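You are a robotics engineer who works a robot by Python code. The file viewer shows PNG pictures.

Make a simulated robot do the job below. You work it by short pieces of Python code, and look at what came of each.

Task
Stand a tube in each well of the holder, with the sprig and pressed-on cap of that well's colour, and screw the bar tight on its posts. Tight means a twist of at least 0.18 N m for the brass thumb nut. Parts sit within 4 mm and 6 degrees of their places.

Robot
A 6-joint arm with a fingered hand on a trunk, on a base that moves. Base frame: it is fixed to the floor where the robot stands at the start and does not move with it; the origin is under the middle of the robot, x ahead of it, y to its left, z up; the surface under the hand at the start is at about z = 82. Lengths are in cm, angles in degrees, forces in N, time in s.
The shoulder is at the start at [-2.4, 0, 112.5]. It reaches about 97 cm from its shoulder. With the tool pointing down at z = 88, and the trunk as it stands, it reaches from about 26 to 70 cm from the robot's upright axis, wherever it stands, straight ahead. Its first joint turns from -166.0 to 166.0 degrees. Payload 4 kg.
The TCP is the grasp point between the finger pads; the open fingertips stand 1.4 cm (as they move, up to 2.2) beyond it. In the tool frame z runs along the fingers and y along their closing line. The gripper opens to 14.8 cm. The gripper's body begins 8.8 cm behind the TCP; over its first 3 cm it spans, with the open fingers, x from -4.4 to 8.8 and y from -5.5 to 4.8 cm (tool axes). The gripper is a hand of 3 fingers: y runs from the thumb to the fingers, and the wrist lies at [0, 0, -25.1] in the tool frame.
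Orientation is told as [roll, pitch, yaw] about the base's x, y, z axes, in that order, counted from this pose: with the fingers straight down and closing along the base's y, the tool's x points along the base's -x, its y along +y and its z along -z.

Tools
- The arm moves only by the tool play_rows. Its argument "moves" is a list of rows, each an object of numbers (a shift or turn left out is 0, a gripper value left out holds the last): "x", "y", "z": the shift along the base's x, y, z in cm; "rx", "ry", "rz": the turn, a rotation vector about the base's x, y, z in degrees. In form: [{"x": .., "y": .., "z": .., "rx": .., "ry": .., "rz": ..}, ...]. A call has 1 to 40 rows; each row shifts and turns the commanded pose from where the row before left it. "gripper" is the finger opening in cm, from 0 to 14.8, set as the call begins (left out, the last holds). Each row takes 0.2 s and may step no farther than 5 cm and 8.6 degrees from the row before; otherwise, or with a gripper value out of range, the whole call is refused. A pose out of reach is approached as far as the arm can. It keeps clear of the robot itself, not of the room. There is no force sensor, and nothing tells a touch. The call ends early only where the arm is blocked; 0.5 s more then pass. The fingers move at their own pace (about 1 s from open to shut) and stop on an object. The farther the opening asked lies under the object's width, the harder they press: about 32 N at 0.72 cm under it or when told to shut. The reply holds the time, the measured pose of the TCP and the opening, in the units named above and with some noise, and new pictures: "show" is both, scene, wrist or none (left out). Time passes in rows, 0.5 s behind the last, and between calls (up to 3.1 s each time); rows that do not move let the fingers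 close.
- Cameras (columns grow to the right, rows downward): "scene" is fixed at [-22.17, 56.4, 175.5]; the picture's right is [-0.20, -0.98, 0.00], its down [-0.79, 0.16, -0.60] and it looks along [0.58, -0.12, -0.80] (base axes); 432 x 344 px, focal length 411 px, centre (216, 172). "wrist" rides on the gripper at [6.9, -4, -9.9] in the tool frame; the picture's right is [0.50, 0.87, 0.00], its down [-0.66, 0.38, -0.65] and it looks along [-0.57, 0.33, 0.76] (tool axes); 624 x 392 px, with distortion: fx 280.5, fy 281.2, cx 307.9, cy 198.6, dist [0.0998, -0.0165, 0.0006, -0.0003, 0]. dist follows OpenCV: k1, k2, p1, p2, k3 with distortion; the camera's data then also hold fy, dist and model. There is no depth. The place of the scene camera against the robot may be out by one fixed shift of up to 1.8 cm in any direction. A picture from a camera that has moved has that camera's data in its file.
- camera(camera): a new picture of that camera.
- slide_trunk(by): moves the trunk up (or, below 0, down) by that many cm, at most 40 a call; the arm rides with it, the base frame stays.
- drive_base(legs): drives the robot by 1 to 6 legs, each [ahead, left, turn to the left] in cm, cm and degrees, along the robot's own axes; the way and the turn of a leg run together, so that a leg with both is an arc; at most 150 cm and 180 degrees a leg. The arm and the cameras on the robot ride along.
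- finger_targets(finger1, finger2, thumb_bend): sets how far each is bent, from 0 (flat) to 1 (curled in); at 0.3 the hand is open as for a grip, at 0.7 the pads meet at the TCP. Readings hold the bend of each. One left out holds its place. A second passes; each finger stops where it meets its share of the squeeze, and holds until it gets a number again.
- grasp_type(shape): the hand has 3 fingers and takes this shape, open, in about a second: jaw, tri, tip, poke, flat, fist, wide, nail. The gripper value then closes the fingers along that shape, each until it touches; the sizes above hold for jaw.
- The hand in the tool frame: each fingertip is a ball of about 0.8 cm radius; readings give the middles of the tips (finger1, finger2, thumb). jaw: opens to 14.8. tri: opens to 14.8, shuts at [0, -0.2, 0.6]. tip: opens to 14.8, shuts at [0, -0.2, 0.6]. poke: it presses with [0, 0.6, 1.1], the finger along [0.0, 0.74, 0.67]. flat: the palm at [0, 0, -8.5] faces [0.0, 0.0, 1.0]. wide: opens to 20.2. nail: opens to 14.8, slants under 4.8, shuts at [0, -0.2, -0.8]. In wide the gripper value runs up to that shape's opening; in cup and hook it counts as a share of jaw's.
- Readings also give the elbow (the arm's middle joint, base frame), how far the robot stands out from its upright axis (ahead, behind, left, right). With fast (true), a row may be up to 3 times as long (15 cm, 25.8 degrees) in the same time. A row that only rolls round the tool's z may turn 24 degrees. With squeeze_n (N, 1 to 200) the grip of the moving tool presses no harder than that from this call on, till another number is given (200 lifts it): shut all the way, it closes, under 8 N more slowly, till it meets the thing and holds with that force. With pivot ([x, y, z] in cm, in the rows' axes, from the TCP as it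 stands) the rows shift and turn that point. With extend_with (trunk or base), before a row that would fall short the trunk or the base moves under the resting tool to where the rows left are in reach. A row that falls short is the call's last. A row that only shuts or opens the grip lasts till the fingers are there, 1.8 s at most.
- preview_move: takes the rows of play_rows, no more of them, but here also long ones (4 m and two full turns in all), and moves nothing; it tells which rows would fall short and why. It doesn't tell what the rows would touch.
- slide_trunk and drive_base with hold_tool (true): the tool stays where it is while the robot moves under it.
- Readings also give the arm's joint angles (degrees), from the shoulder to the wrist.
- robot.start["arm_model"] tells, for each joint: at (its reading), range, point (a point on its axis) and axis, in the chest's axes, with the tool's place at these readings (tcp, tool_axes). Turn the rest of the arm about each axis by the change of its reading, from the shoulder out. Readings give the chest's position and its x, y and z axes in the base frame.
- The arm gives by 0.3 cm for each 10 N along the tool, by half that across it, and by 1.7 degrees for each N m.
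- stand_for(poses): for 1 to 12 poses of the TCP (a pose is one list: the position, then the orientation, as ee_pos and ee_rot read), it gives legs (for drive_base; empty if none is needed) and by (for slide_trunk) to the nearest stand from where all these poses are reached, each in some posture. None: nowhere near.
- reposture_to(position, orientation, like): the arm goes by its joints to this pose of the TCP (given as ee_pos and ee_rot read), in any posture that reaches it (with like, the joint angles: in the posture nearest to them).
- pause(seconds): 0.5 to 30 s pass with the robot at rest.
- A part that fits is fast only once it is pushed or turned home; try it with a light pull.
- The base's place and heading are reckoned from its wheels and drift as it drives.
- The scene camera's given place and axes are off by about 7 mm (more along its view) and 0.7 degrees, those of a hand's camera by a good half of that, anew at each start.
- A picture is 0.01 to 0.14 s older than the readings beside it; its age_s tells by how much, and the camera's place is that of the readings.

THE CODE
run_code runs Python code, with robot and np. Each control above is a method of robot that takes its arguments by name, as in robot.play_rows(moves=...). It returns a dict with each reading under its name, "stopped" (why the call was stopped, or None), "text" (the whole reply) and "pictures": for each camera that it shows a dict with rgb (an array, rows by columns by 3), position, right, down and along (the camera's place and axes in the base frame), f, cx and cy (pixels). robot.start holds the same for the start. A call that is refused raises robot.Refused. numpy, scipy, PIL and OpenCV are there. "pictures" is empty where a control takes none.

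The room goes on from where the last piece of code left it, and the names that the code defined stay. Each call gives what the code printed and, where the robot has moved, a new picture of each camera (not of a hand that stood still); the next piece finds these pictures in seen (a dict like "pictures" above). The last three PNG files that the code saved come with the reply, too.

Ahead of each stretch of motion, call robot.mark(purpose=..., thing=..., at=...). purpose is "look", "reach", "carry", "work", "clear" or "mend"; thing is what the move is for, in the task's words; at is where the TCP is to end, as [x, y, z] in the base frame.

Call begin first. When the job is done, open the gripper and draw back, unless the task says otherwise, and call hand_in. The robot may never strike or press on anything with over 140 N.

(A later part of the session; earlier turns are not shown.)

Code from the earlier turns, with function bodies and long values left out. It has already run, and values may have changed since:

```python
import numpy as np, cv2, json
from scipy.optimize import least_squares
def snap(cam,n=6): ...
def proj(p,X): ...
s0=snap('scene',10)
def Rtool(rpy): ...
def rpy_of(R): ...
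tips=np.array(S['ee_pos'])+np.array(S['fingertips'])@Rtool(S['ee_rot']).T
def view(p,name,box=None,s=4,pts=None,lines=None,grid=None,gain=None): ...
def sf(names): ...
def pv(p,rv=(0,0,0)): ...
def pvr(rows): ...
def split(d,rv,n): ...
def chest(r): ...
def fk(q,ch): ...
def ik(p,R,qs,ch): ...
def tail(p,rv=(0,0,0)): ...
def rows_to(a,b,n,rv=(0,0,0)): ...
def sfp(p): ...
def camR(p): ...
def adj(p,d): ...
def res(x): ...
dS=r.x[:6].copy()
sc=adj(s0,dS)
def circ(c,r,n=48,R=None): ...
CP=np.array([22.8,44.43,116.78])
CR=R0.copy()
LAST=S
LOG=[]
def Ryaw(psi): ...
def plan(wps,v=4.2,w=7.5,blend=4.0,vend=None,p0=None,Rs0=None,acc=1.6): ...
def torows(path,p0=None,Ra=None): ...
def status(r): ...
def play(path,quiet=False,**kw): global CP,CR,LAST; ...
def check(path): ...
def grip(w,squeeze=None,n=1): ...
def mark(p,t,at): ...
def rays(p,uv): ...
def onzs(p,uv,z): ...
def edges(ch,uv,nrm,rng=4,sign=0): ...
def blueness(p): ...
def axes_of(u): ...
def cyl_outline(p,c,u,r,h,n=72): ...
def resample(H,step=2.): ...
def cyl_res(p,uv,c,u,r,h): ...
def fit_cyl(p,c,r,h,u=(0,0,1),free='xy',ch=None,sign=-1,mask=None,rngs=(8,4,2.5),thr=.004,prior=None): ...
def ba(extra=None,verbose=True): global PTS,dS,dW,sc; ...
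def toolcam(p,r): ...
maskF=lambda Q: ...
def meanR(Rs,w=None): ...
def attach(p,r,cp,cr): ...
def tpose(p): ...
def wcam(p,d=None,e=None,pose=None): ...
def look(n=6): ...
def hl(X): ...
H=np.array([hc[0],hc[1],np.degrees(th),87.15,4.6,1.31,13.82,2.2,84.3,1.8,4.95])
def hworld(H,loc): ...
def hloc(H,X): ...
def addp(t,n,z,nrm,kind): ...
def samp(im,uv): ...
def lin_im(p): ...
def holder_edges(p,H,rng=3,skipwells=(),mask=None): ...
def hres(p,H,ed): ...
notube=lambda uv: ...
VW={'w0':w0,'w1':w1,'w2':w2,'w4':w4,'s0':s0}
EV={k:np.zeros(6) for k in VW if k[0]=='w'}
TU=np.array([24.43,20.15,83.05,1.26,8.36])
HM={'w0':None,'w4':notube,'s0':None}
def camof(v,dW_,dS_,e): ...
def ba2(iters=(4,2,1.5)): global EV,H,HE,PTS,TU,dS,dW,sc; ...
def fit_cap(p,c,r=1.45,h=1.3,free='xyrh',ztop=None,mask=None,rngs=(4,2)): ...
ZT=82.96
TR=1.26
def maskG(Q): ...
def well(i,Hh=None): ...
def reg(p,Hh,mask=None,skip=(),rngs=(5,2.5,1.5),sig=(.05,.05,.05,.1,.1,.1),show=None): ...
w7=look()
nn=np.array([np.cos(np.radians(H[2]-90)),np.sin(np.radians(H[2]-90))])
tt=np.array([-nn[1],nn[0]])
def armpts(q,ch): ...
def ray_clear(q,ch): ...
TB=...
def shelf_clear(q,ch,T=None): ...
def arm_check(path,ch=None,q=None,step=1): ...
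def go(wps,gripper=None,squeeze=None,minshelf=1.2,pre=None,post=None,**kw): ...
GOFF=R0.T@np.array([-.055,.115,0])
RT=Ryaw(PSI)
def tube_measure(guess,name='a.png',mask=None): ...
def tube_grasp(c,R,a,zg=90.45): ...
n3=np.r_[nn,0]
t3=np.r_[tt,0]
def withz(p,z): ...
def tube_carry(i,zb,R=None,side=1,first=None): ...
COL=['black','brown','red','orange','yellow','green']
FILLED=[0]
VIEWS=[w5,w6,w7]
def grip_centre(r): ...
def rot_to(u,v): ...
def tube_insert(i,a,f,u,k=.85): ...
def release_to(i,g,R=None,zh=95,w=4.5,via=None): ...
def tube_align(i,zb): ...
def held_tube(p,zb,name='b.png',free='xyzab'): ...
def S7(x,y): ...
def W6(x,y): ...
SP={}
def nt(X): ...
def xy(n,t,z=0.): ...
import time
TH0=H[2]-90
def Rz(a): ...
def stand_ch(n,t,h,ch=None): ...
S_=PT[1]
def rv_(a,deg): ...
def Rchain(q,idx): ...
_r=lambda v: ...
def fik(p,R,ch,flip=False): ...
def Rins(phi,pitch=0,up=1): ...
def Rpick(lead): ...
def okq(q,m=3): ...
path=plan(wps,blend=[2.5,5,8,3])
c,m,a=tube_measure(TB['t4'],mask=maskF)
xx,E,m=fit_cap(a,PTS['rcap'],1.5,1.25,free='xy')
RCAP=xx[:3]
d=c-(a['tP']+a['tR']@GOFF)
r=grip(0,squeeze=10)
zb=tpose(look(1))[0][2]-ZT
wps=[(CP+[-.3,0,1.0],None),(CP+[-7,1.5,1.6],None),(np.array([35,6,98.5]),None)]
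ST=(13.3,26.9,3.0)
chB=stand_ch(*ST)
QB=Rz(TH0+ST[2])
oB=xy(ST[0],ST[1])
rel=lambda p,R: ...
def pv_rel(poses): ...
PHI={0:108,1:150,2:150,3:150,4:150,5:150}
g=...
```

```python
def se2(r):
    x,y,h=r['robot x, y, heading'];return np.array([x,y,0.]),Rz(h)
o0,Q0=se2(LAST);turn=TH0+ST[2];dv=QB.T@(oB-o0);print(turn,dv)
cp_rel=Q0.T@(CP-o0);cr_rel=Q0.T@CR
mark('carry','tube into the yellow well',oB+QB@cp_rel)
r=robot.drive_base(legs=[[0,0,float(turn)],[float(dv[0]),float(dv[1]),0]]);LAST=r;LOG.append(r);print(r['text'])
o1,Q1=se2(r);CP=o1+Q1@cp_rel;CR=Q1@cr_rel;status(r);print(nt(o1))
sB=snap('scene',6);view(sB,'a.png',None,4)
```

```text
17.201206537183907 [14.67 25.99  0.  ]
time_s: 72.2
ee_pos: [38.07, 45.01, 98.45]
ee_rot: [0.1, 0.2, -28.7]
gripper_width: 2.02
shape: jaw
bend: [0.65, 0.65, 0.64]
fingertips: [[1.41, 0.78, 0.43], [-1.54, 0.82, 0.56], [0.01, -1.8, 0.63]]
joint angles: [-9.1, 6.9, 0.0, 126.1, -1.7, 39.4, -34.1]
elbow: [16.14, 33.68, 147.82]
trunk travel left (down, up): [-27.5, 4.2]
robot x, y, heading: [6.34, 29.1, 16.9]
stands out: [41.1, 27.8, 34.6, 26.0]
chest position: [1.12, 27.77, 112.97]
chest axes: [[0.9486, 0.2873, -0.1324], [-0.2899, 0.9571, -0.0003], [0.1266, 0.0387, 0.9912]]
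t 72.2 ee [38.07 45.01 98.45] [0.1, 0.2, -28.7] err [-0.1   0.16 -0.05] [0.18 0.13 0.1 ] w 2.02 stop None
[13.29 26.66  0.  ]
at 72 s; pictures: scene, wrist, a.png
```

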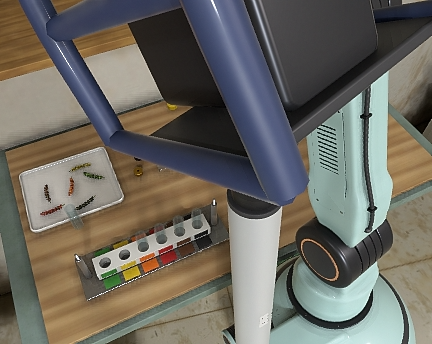

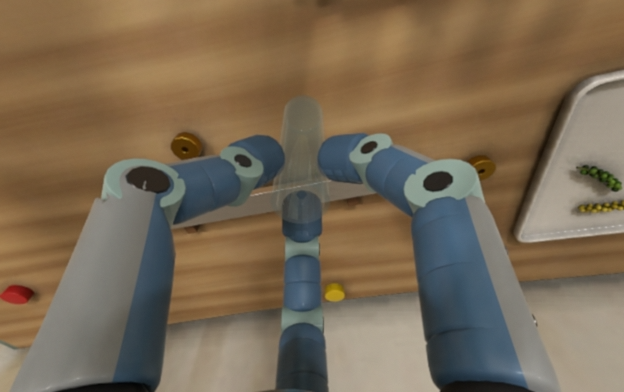

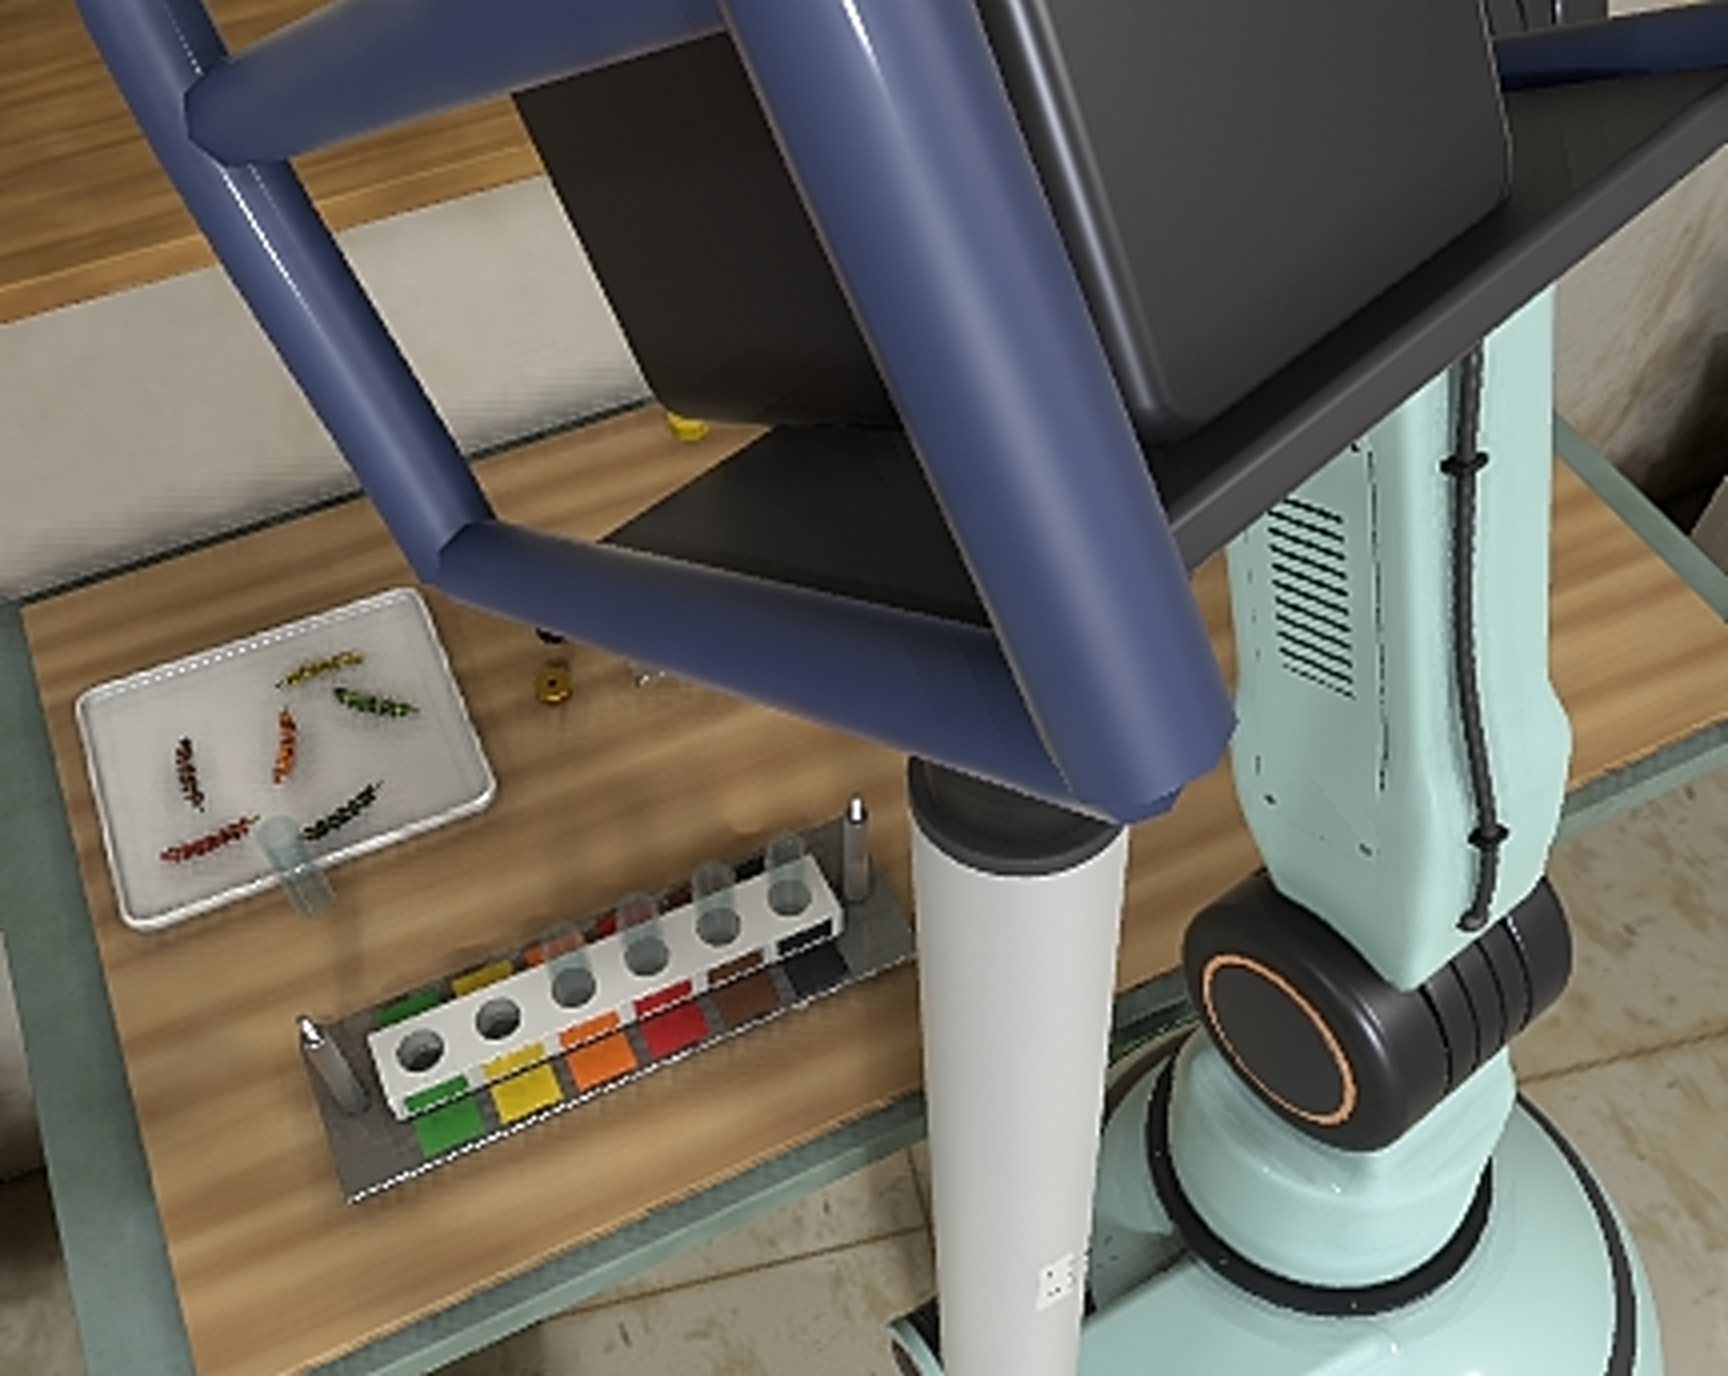

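```python
wB=look()
def fill_of(p):
    t=p['src']['cmd'][0][:2]@tt;return int(round((t-42.79)/4.606))
for j,p in enumerate(VIEWS):
    k='wv%d'%j
    if p is w7: continue
    VW[k]=p;EV[k]=np.zeros(6);i=fill_of(p)
    def mk(p,i):
        a=wcam(p);cs=proj(a,[well(m) for m in range(i+1)])
        def f(uv):
            ok=notube(uv)
            for c_ in cs: ok&=np.linalg.norm(uv-c_,axis=1)>(30 if c_[0]>280 else 28)
            return ok
        return f
    HM[k]=mk(p,i)
t0=time.time();ba2((2.5,1.5));print(time.time()-t0)
view(wB,'a.png',None,3,grid=20,pts=proj(wcam(wB),[PTS[k] for k in('nut1','nut2','ycap','rcap')]))
```

```text
357.5250581626888 dS [-0.6   0.32  0.44 -0.56  0.47 -0.56] dW [0.34 0.07 0.21 0.35 0.02 0.2 ] +- [0.07 0.16 0.2  0.09 0.08 0.08]
{'cx': np.float64(23.301), 'cy': np.float64(61.892), 'th': np.float64(104.219), 'zb': np.float64(86.844), 's': np.float64(4.606), 'rw': np.float64(1.312), 'L': np.float64(14.024), 'W': np.float64(2.253), 'zp': np.float64(84.184), 'pa': np.float64(1.817), 'pn': np.float64(4.885)} [0.08 0.07 0.1  0.24 0.01 0.   0.03 0.   0.24 0.   0.01]
tube [24.34 20.2  83.    1.25  8.33] [0.09 0.07 0.3  0.01 0.09]
w0 [-0.01 -0.   -0.    0.11 -0.04 -0.1 ] ('cmd', [-0.03, 0.01, -0.02, -0.12, 0.04, 0.06]) ('ee', [0.0, 0.04, -0.03, -0.02, -0.06, 0.06]) ('cam', [0.05, -0.05, 0.07, -0.19, 0.12, 0.18])
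w1 [-0.02  0.02  0.01  0.02  0.04  0.04] ('cmd', [0.01, -0.06, -0.08, 0.02, -0.21, -0.25]) ('ee', [0.01, 0.02, 0.05, -0.01, 0.01, 0.05]) ('cam', [0.03, -0.01, 0.01, -0.08, 0.07, 0.07])
w2 [ 0.03 -0.01 -0.01  0.07 -0.04 -0.04] ('cmd', [-0.06, -0.05, -0.03, -0.13, 0.1, 0.16]) ('ee', [-0.05, -0.03, -0.01, 0.01, -0.04, -0.14]) ('cam', [0.03, 0.1, 0.06, -0.1, 0.05, 0.1])
w4 [-0.02 -0.03 -0.09  0.01  0.02 -0.09] ('cmd', [0.06, 0.08, 0.08, -0.06, 0.03, 0.13]) ('ee', [0.03, 0.06, 0.2, 0.08, -0.12, 0.03]) ('cam', [-0.03, -0.05, 0.01, -0.04, 0.04, 0.1])
wv0 [ 0.04 -0.03 -0.02  0.01 -0.02 -0.06] ('cmd', [0.03, -0.01, -0.02, -0.14, 0.09, 0.09]) ('ee', [-0.07, 0.02, -0.01, 0.14, -0.06, -0.01]) ('cam', [-0.07, 0.09, 0.09, -0.01, 0.02, 0.1])
wv1 [-0.04 -0.01 -0.03  0.    0.02 -0.08] ('cmd', [0.07, -0.01, -0.04, -0.11, 0.09, 0.1]) ('ee', [-0.02, 0.0, 0.06, 0.1, -0.13, -0.0]) ('cam', [0.07, 0.04, 0.07, -0.0, -0.02, 0.15])
wv3 [-0.    0.06  0.01  0.02  0.01  0.02] ('cmd', [-0.0, 0.09, -0.02, -0.0, 0.01, -0.06]) ('ee', [-0.01, -0.12, -0.06, -0.07, -0.06, 0.04]) ('cam', [0.01, -0.14, 0.04, 0.01, 0.01, -0.05])
wv4 [ 0.01  0.   -0.02 -0.01  0.03  0.07] ('cmd', [-0.03, 0.04, -0.03, 0.04, -0.0, -0.19]) ('ee', [-0.05, -0.07, 0.03, 0.05, -0.04, -0.07]) ('cam', [0.06, 0.03, 0.04, -0.05, -0.04, 0.04])
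wv5 [ 0.04 -0.01  0.03  0.02 -0.    0.06] ('cmd', [-0.13, 0.01, -0.02, -0.04, -0.07, -0.13]) ('ee', [-0.05, -0.08, -0.02, -0.04, -0.07, -0.13]) ('cam', [0.06, 0.1, -0.05, 0.03, 0.15, 0.07])
wv6 [ 0.    0.01  0.02 -0.06  0.12  0.04] ('cmd', [-0.18, -0.01, -0.06, 0.05, 0.06, -0.16]) ('ee', [0.04, -0.04, 0.04, 0.1, -0.29, 0.04]) ('cam', [0.13, 0.02, -0.05, 0.04, -0.11, 0.01])
wv7 [ 0.01 -0.    0.07 -0.03 -0.03  0.03] ('cmd', [-0.07, 0.02, -0.17, -0.03, 0.0, -0.12]) ('ee', [0.02, -0.02, -0.05, 0.04, 0.07, -0.02]) ('cam', [0.04, 0.02, 0.01, 0.08, 0.02, 0.05])
wv8 [-0.05  0.01  0.   -0.12  0.01  0.04] ('cmd', [0.02, 0.15, -0.1, 0.27, 0.04, -0.14]) ('ee', [0.09, -0.11, 0.08, 0.03, -0.05, -0.04]) ('cam', [0.04, -0.08, 0.01, 0.05, -0.01, 0.07])
barhole [47.27 56.31 85.05]
barhole2 [55.22 25.31 85.05]
bcap [32.07  0.42 84.09]
gcap [38.74  2.23 84.09]
kcap [52.93 62.67 84.09]
nut1 [46.85 63.43 84.39]
nut2 [44.96 34.32 84.38]
ocap [30.24  7.65 84.09]
rcap [70.51  4.71 84.09]
ycap [71.09 50.8  84.09]
w0 457 0.27457865483263827
w4 150 0.28923389374050107
s0 433 0.2764101397840602
wv0 145 0.31552160078268343
wv1 135 0.4399571506487473
wv3 172 0.2641254363516227
wv4 181 0.49858765906264874
wv5 209 0.283694592375601
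wv6 210 0.42319813881369334
wv7 227 0.2654239287297385
wv8 217 0.36727721781320394
15.757614374160767
at 72 s; pictures: a.png
```

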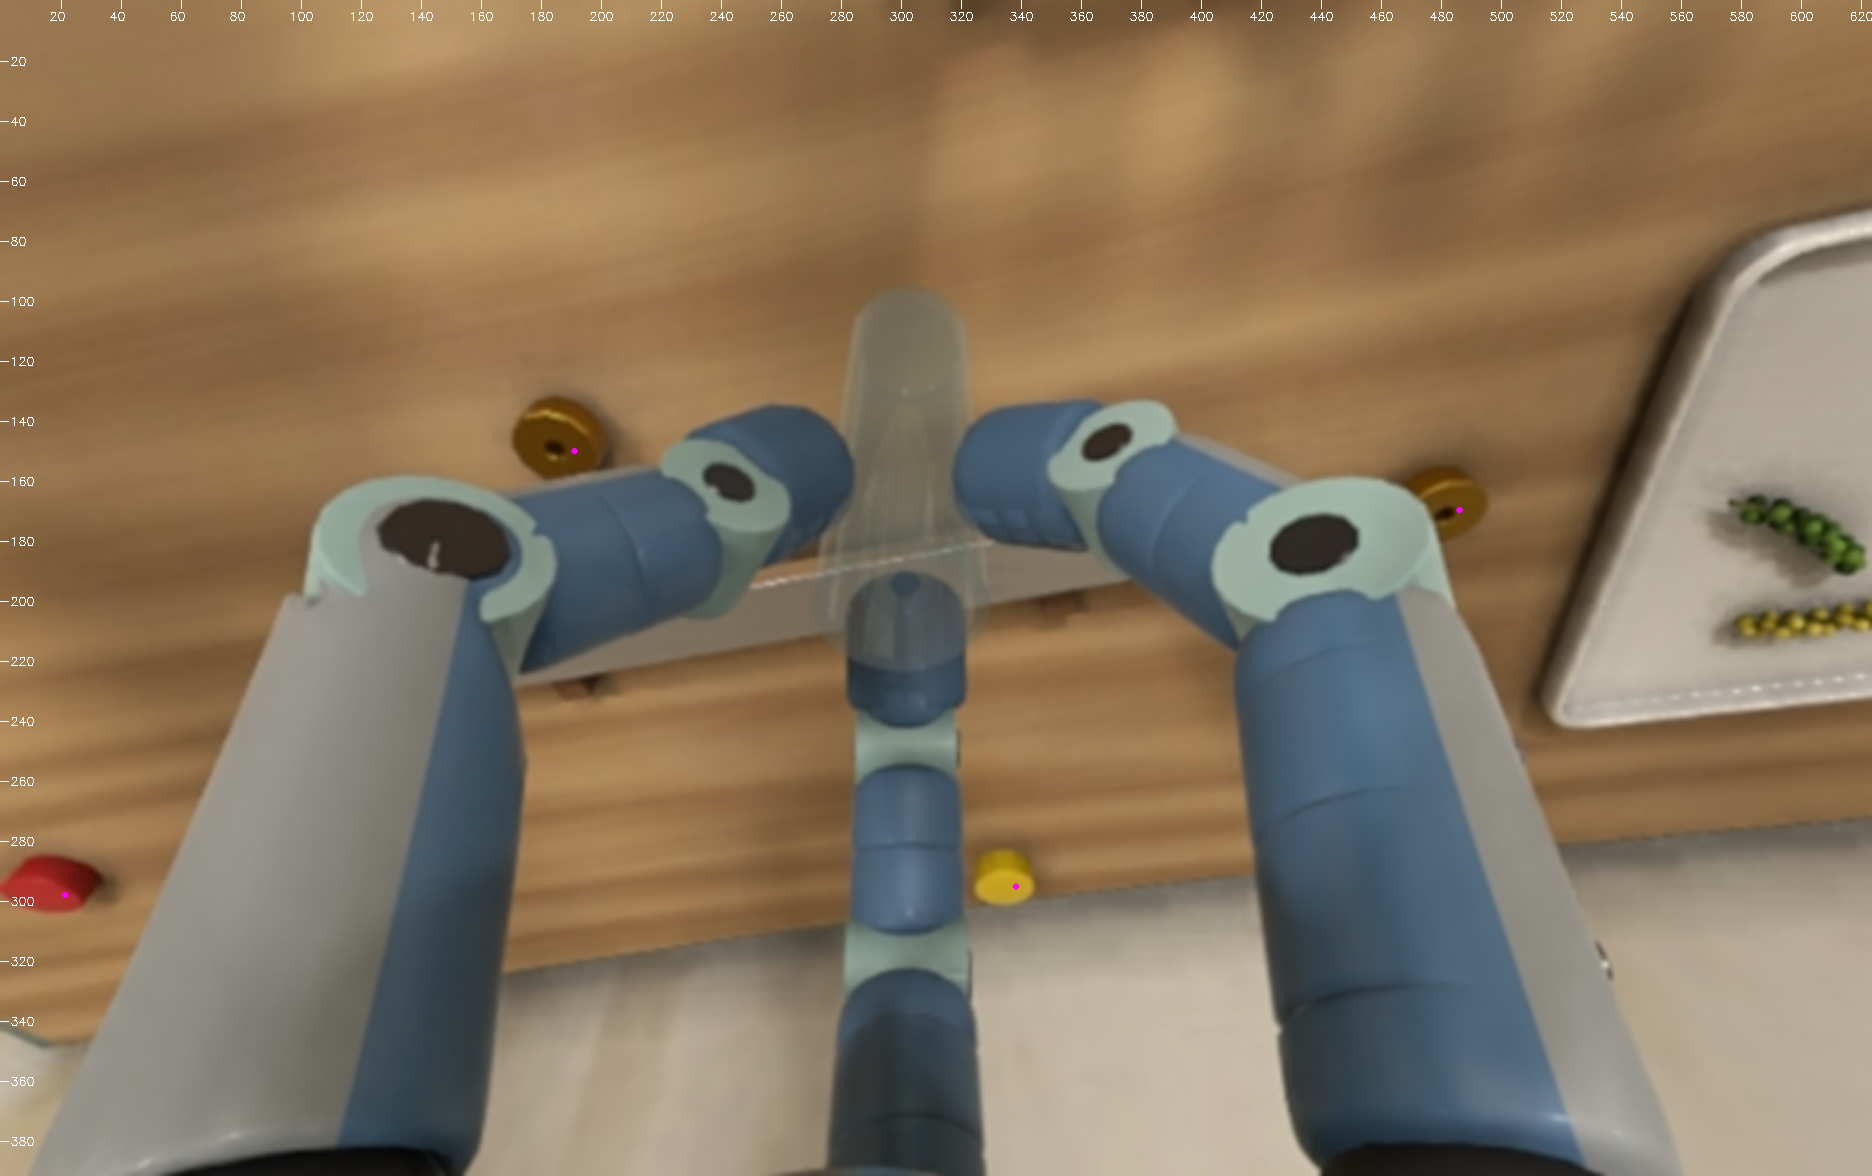

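```python
ZT=82.88;TH=8.4
OLD=list(VW);NOFF=np.zeros(2)
def shift_world(d,piv):
    global H,PTS,TB,SP,sc,tips,TU,nn,tt,n3,t3,TH0,RCAP,s0
    Q=Rz(d[2]);piv=withz(piv,0);T=lambda X:(np.array(X)-piv)@Q.T+piv+[d[0],d[1],0]
    H=H.copy();H[:2]=T(np.r_[H[:2],0])[:2];H[2]+=d[2]
    PTS={k:T(v) for k,v in PTS.items()};TB={k:T(v) for k,v in TB.items()};SP={k:T(v) for k,v in SP.items()};tips=T(tips);RCAP=T(RCAP)
    TU=TU.copy();TU[:3]=T(TU[:3])
    for v in OLD:
        p=VW[v]
        if v[0]=='s':
            p['position']=T(p['position'])
            for k in('right','down','along'):p[k]=Q@p[k]
        else:
            wcam(p);p['tp']=(T(p['tp'][0]),Q@p['tp'][1])
    sc=adj(s0,dS)
    TH0=H[2]-90;nn=np.array([np.cos(np.radians(TH0)),np.sin(np.radians(TH0))]);tt=np.array([-nn[1],nn[0]]);n3=np.r_[nn,0];t3=np.r_[tt,0]
oBv={'nut2':(184.3,148.8),'nut1':(481.3,170.7),'ycap':(334.3,295.3)}
aB=wcam(wB);piv=H[:2].copy()
def f(d):
    Q=Rz(d[2]);X=(np.array([PTS[k] for k in oBv])-withz(piv,0))@Q.T+withz(piv,0)+[d[0],d[1],0]
    return (proj(aB,X)-np.array(list(oBv.values()))).ravel()
s=least_squares(f,np.zeros(3));print(s.x,s.fun);shift_world(s.x,piv);print('holder n,t',H[:2]@nn,H[:2]@tt,'shoulder',nt(chest(LAST)[0]+chest(LAST)[1]@S_))
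RT=Ryaw(TH0-59.9)
i=4;w=well(i);mark('carry','tube into the yellow well',withz(w,91.7));h=withz(w,H[3]+1.6+zb)-RT@GOFF
go([(withz(w+7*n3-4*t3,98.3),RT),(h+[0,0,1.2],None),(h,None)],blend=[5,1.2])
p=look();VIEWS.append(p)
def reg_holder(p,mask,skip,rngs=(8,4,2,1.5)):
    Hh=H.copy();e=np.zeros(6);a=wcam(p)
    for rng in rngs:
        ed=holder_edges(wcam(p,None,e),Hh,rng,skip,mask)
        def f(y):
            K=Hh.copy();K[:3]=y[:3];return np.r_[hres(wcam(p,None,y[3:]),K,ed)/.6,y[3:]/[.04,.04,.05,.08,.08,.08]]
        s=least_squares(f,np.r_[Hh[:3],e],loss='soft_l1',x_scale=.1);Hh[:3]=s.x[:3];e=s.x[3:]
    print('holder shift',Hh[:3]-H[:3],e,len(ed[0]),np.median(np.abs(s.fun))*.6);return Hh
Hh=reg_holder(p,notube,FILLED+[4]);shift_world(Hh[:3]-H[:3],H[:2].copy())
a=reg(p,H,notube,FILLED+[4]);x,f,u=held_tube(p,zb);print('d',well(4)-(a['tP']+a['tR']@f),a['tR']@u)
```

```text
[ 0.05 -0.37 -0.33] [ 1.03 -0.04 -0.92 -0.65 -0.24 -0.4 ]
holder n,t 37.438774146652754 54.11388743205446 shoulder [ 10.72  26.84 112.57]
t 74.7 ee [21.61 68.23 96.16] [0.0, 0.2, -45.8] err [-0.04  0.12  0.08] [0.14 0.14 0.21] w 2.02 stop None
holder shift [-0.06 -0.01 -0.03] [-0.   -0.   -0.01 -0.07 -0.06 -0.  ] 225 0.18177090398061227
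reg [-0.    0.   -0.01 -0.08 -0.08 -0.  ] 225 res 0.19
foot [ 0.05  0.03 -7.58] tilt [0.67 0.64] at tips [0.13 0.11] tips say [0.11 0.07] res 0.12 92 102
d [-0.06 -0.02 -1.69] [ 0.02 -0.    1.  ]
at 75 s; pictures: scene, wrist, b.png
```

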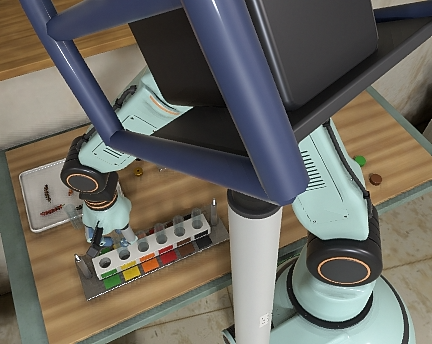

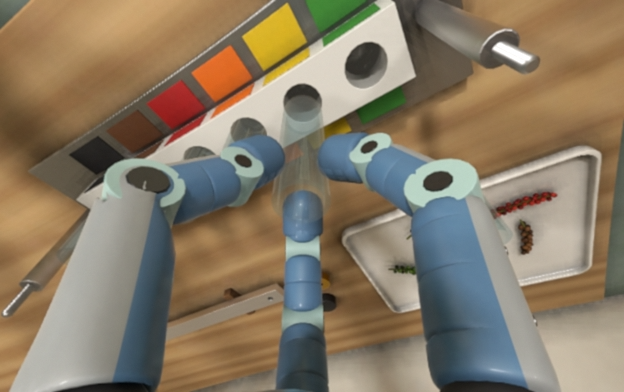

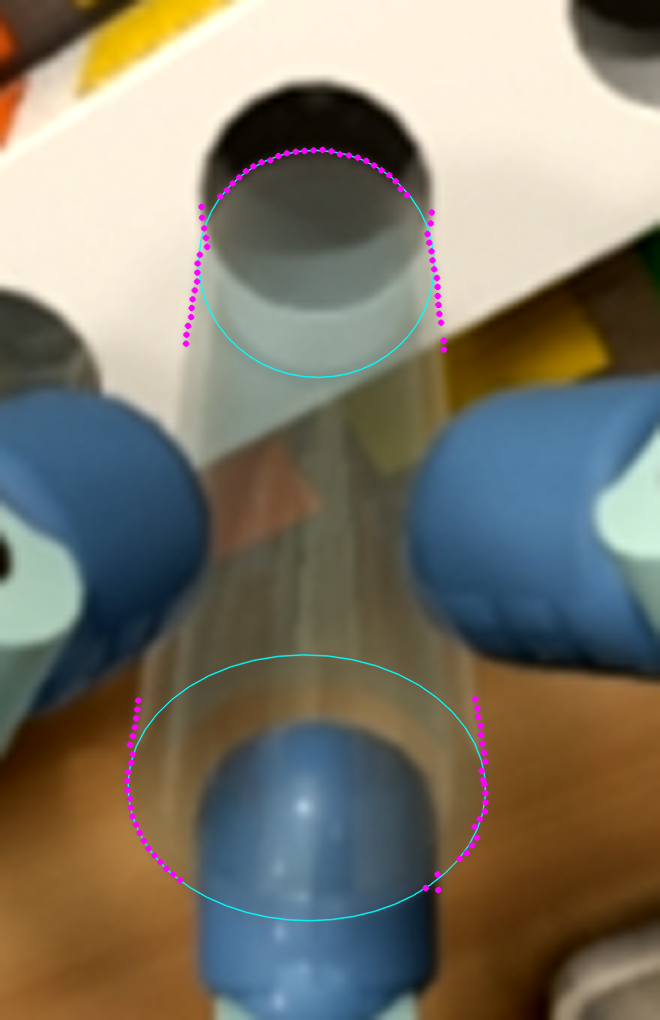

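```python
def shelf_clear(q,ch):
    p,R,pts=fk(q,ch);e,f,w=pts[3],pts[4],pts[5]
    A=np.array([e,f]+[f+(w-f)*k/8 for k in range(1,9)]);rad=np.r_[6,5.5,np.linspace(5,4.2,8)]
    dn=np.maximum(H[:2]@nn+24.6-A[:,:2]@nn,0);dz=np.maximum(122.8-A[:,2],0)
    return (np.hypot(dn,dz)-rad).min()
tube_insert(4,a,f,u)
```

```text
t 76.9 ee [21.4  68.32 91.7 ] [0.9, -0.5, -45.8] err [-0.09  0.23 -0.09] [ 0.29 -0.19  0.22] w 2.02 stop None
reg [ 0.03  0.04 -0.07 -0.05  0.15 -0.03] 203 res 0.21
foot-well [ 0.    0.1  -2.75] [[1.55, 0.82, 0.68], [-1.53, 0.88, 0.6], [0.01, -1.8, 0.63]]
at 77 s; pictures: scene, wrist, a.png
```

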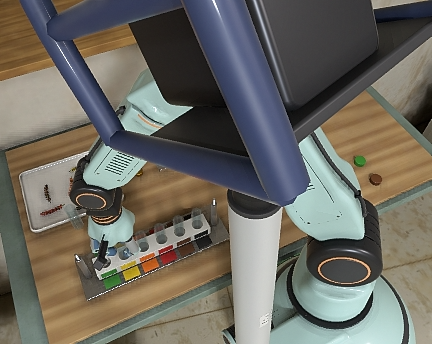

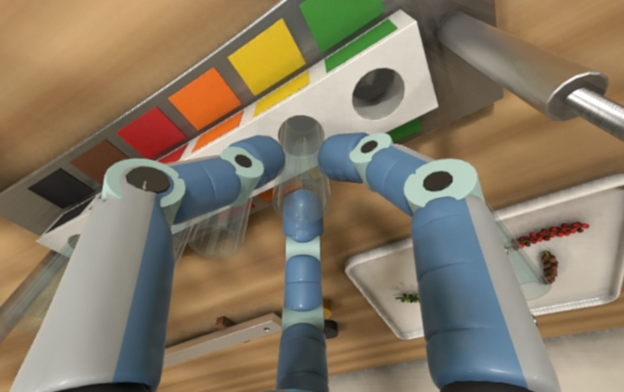

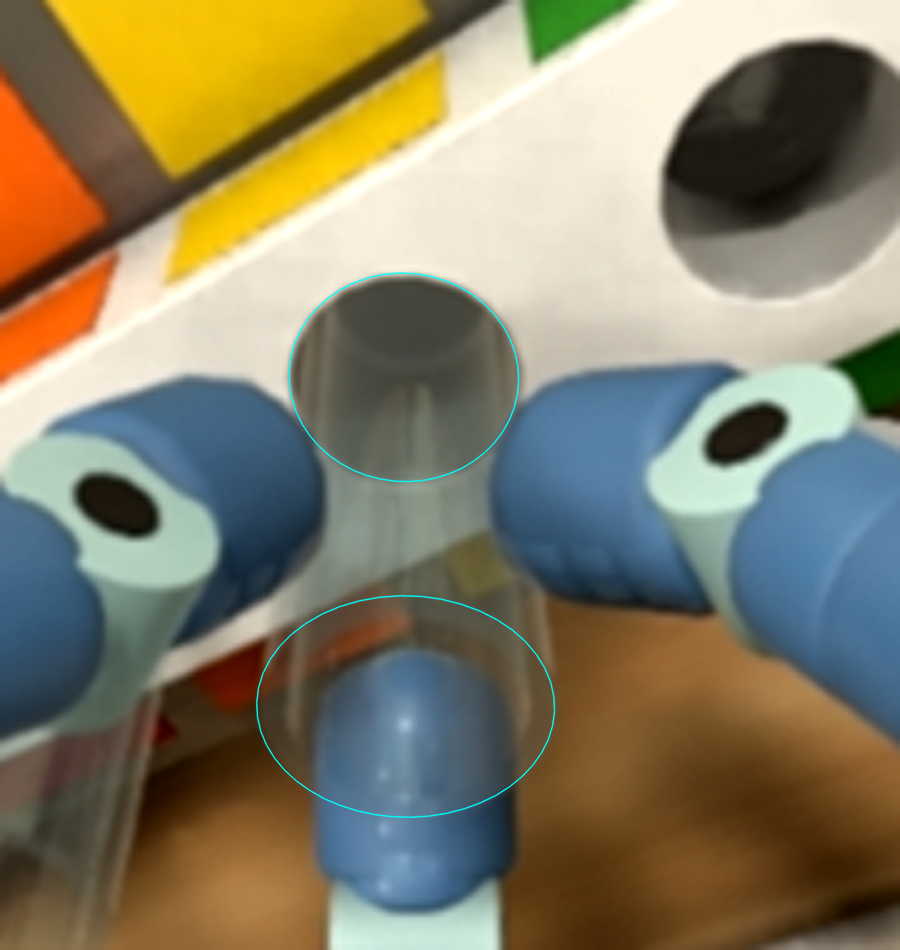

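```python
RG_=Ryaw(TH0-59.9+28.5)
mark('clear','tube in the yellow well',CP+[0,0,5]);grip(4.3);FILLED.append(4)
g=TB['t6'];mark('reach','tube for the green well',withz(g,90.8))
go([(withz(CP,98),RT),(withz(g,97.5),RG_),(withz(g,95),None)],blend=[2.5,2.5])
p=look();a=wcam(p);w_t6=p
x,E,m=fit_cyl(a,withz(g,ZT),TR,TH,free='xy',rngs=(10,5,2.5),thr=.002);print(x[:2],x[:2]-g[:2],m,len(E));c=x[:3]
view(a,'a.png',(230,30,390,230),5,pts=E,lines=[proj(a,circ(x[:3]+[0,0,z],TR)) for z in(0,TH)],gain=1)
view(a,'b.png',None,3,grid=20)
```

```text
t 77.9 ee [21.4  68.33 91.72] [0.9, -0.5, -45.8] err [-0.09  0.24 -0.07] [ 0.29 -0.19  0.22] w 4.34 stop None
t 80.1 ee [33.88 79.57 94.98] [0.1, 0.3, -17.7] err [-0.05  0.19 -0.02] [ 0.19  0.26 -0.16] w 4.34 stop None
[33.97 79.38] [0.04 0.  ] 0.21031198364706977 150
at 80 s; pictures: scene, wrist, a.png, b.png
```

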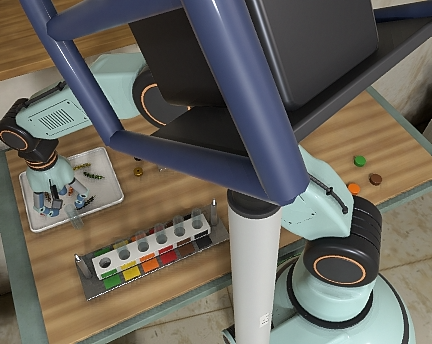

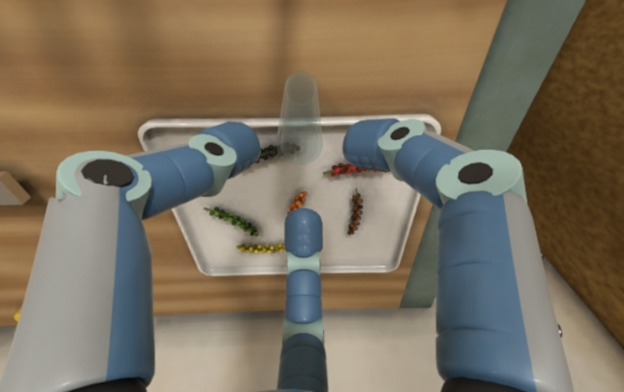

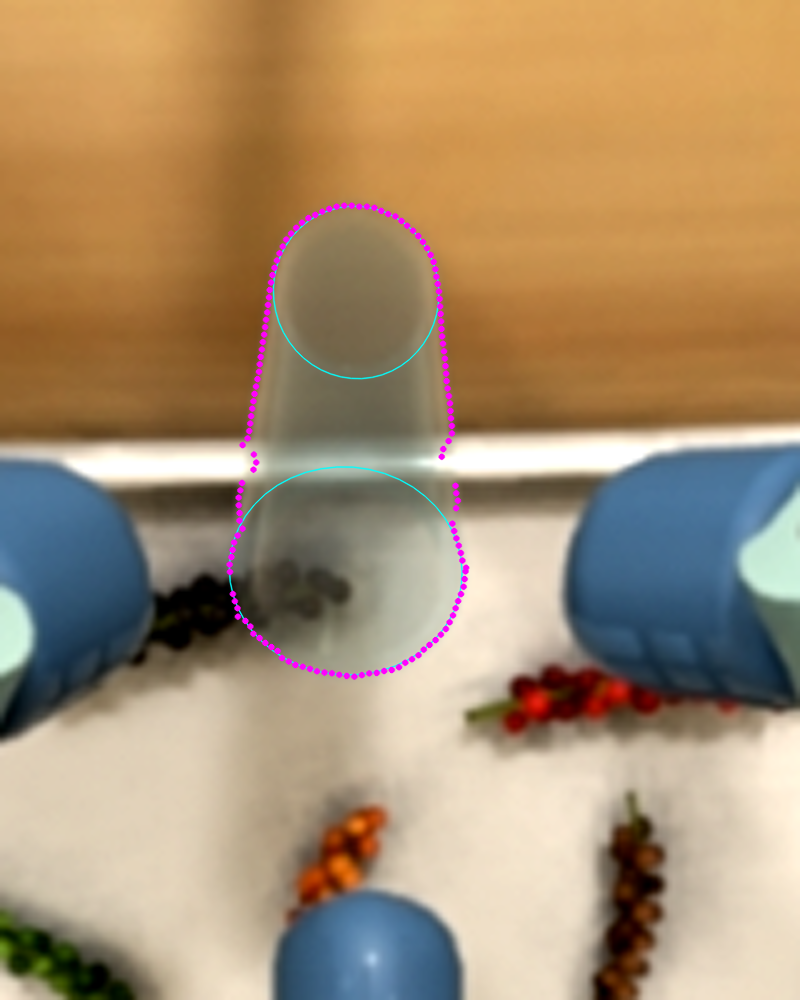

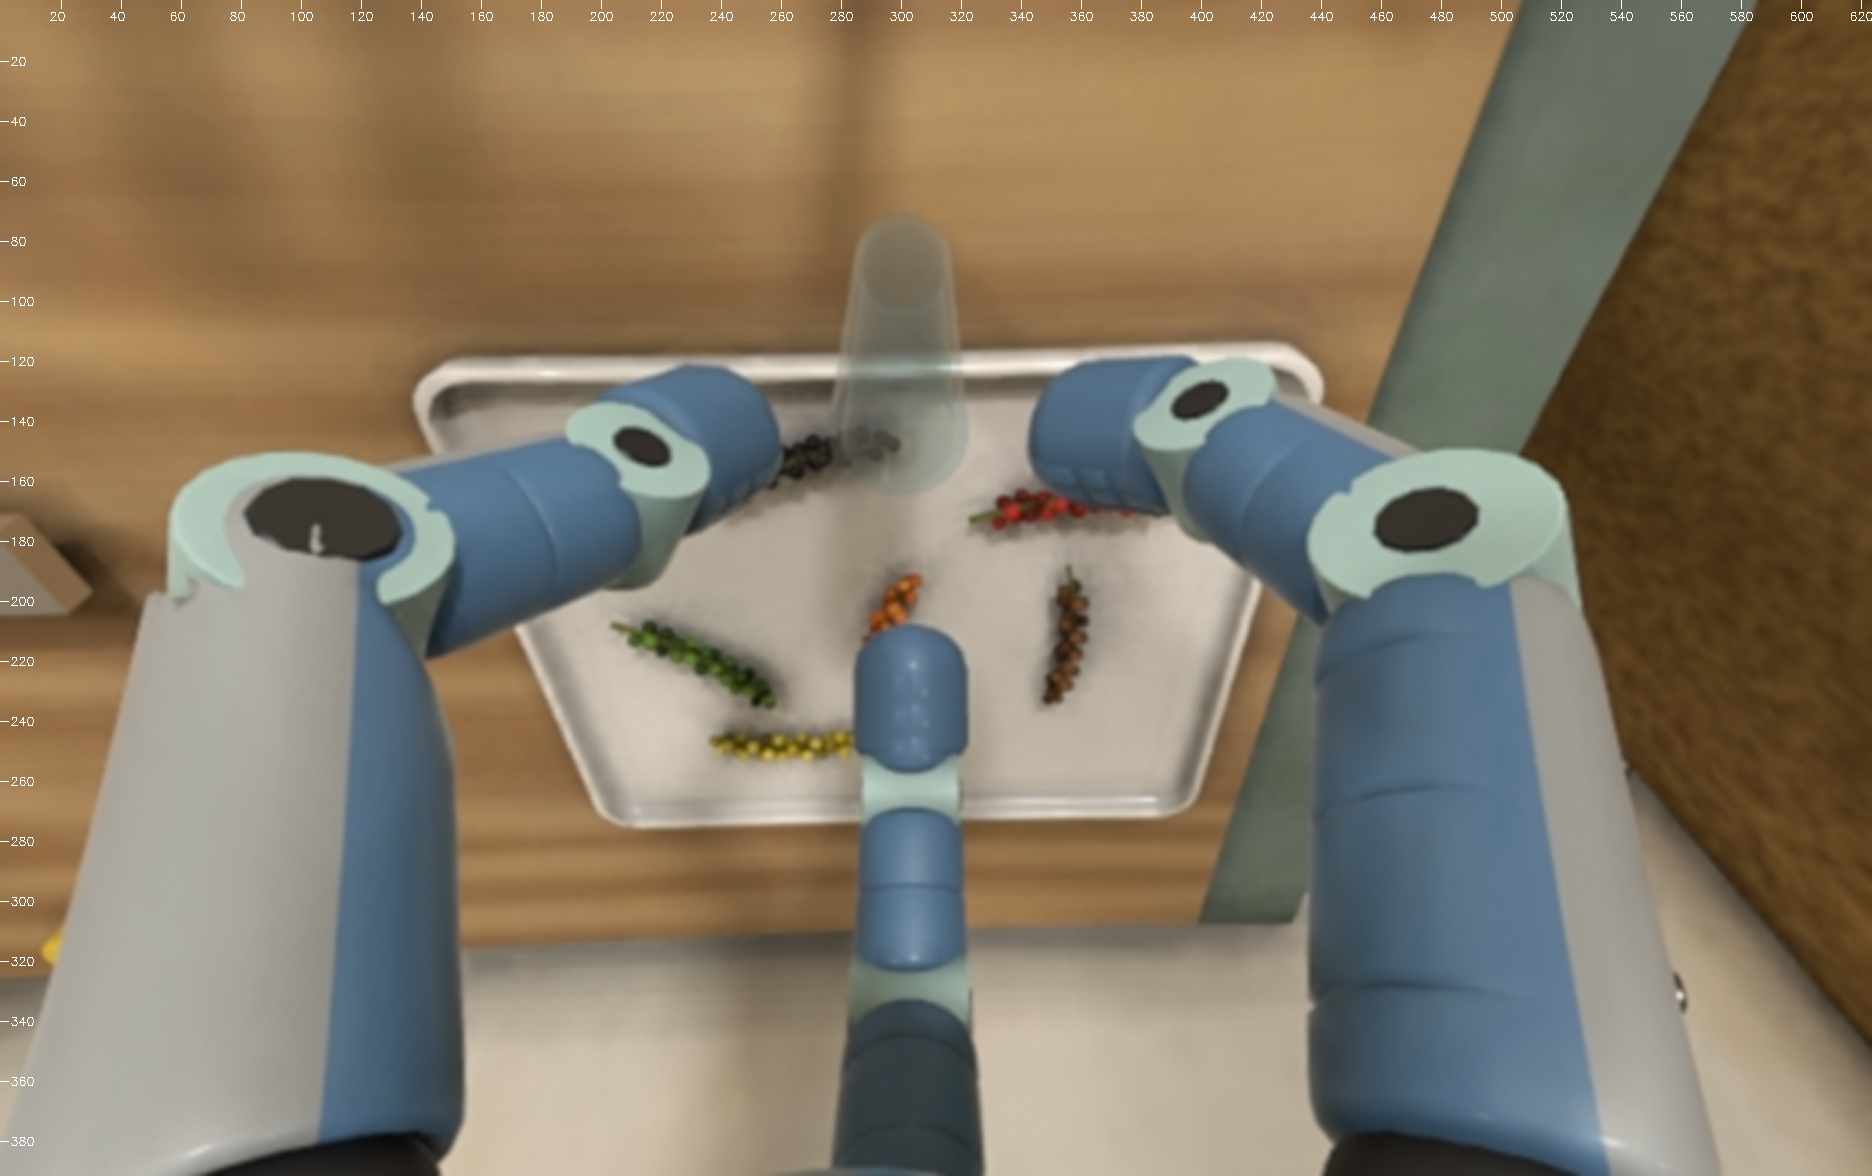

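```python
zb=tube_grasp(c,RG_,a,90.75);print(zb);w_t6g=look()
i=5;w=well(i);mark('carry','tube into the green well',withz(w,92.05));h=withz(w,H[3]+1.6+zb)-RG_@GOFF
go([(withz(CP,95),None),(withz(w+6*n3,98.3),None),(withz(h,98.0),None),(h,None)],blend=[2,3,1.2])
a,f,u=tube_align(5,zb);view(a,'a.png',None,3)
```

```text
t 81.3 ee [33.98 79.62 90.78] [0.2, 0.1, -17.8] err [-0.02  0.43  0.03] [ 0.22  0.03 -0.26] w 4.34 stop None
t 82.7 ee [33.97 79.61 90.79] [0.2, 0.2, -17.8] err [-0.03  0.42  0.04] [ 0.25  0.13 -0.26] w 1.92 stop None
[[1.72, 0.98, 0.65], [-1.5, 0.85, 0.62], [-0.02, -1.69, 0.61]]
7.911231978259423
t 84.8 ee [20.54 72.65 96.53] [0.0, -0.1, -17.4] err [-0.01  0.09  0.17] [-0.03 -0.1   0.14] w 1.92 stop None
reg [ 0.    0.07  0.1  -0.03  0.16 -0.06] 170 res 0.14
foot [ 0.05  0.11 -7.77] tilt [-1.01  0.87] at tips [-0.08  0.22] tips say [-0.11  0.16] res 0.13 89 97
d [-0.07 -0.07 -1.91] axis [-0.01  0.02  1.  ]
at 85 s; pictures: scene, wrist, b.png, a.png
```

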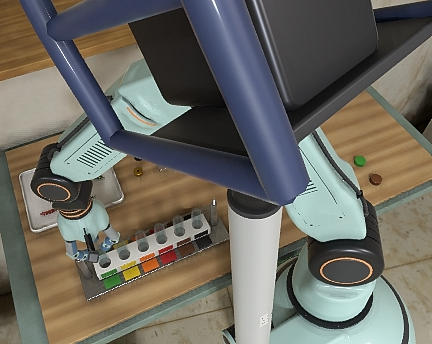

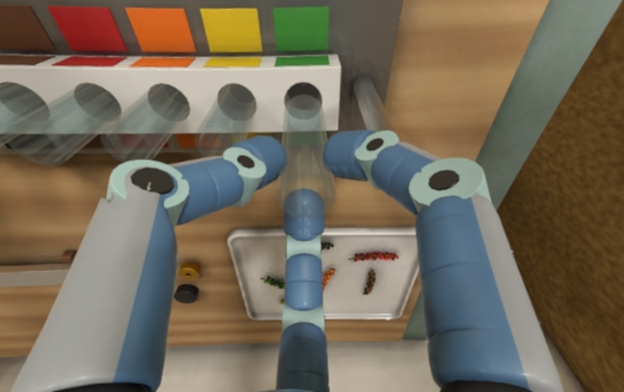

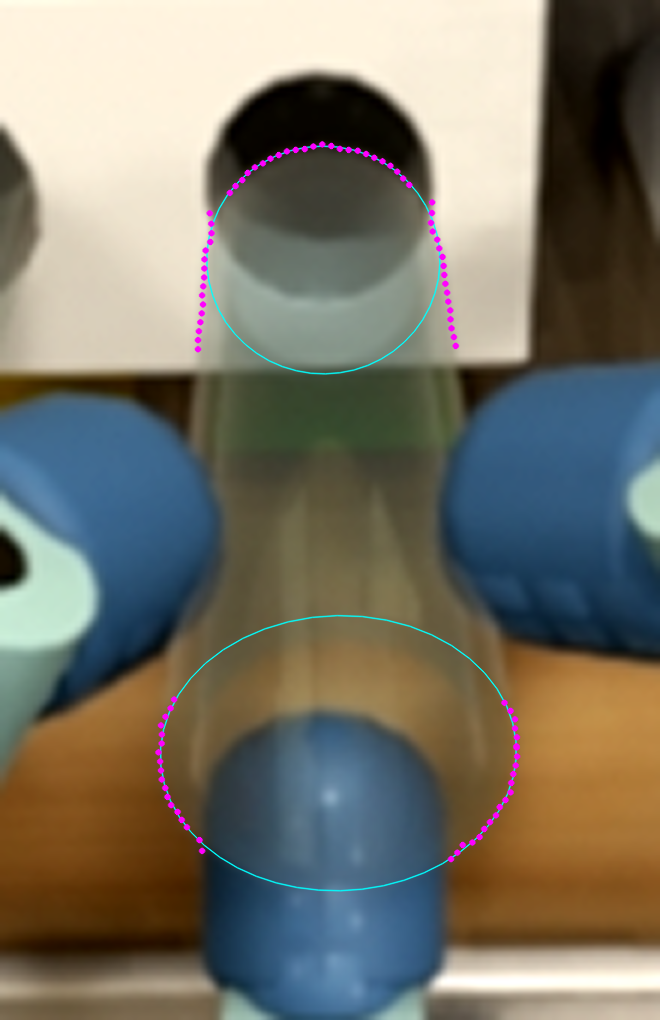

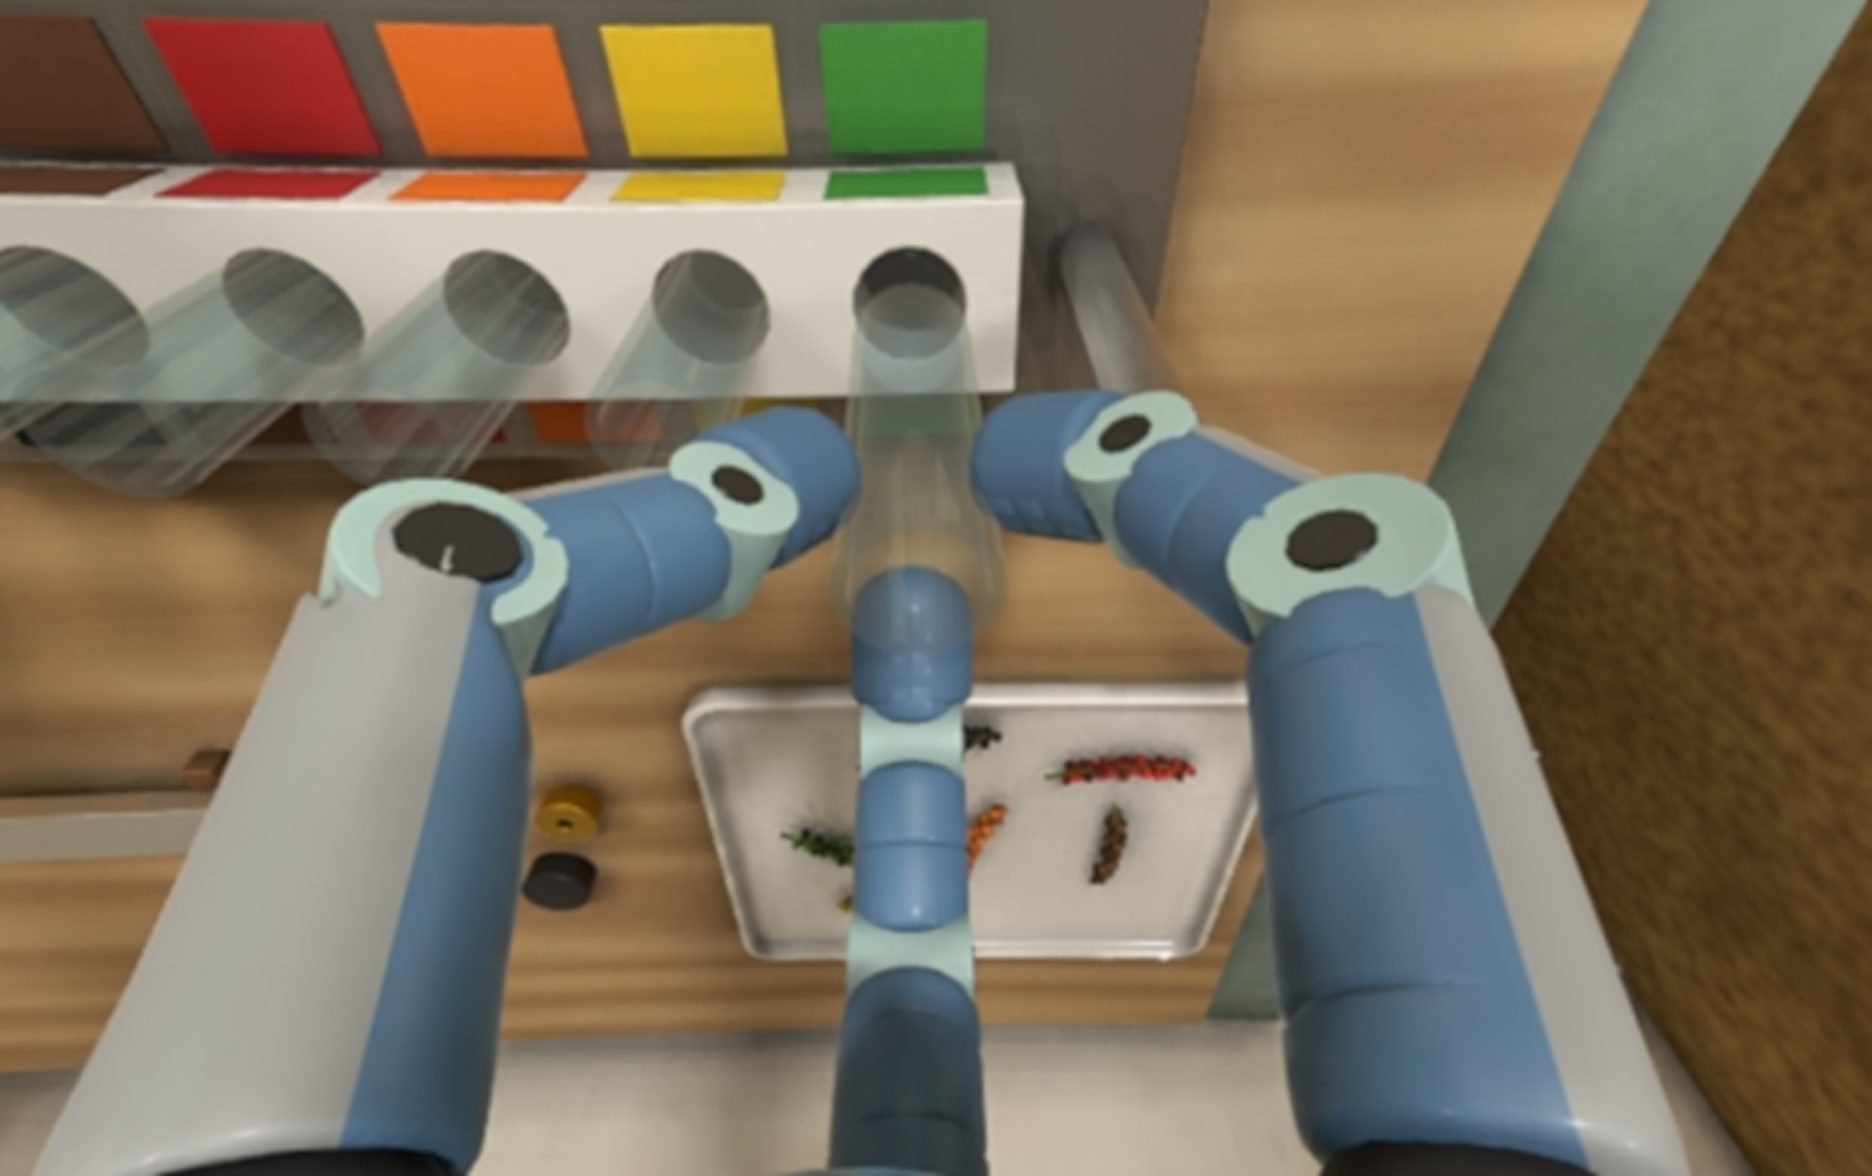

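```python
tube_insert(5,a,f,u);view(VIEWS[-1],'b.png',None,3,grid=20)
```

```text
t 86.9 ee [20.5  72.58 91.91] [1.0, 0.7, -17.3] err [-0.04  0.23  0.06] [ 0.16 -0.1   0.23] w 1.92 stop None
reg [ 0.07 -0.01  0.02 -0.    0.36 -0.02] 95 res 0.22
foot-well [ 0.    0.05 -2.7 ] [[1.72, 0.98, 0.65], [-1.4, 0.8, 0.49], [-0.02, -1.69, 0.61]]
at 87 s; pictures: scene, wrist, a.png, b.png
```

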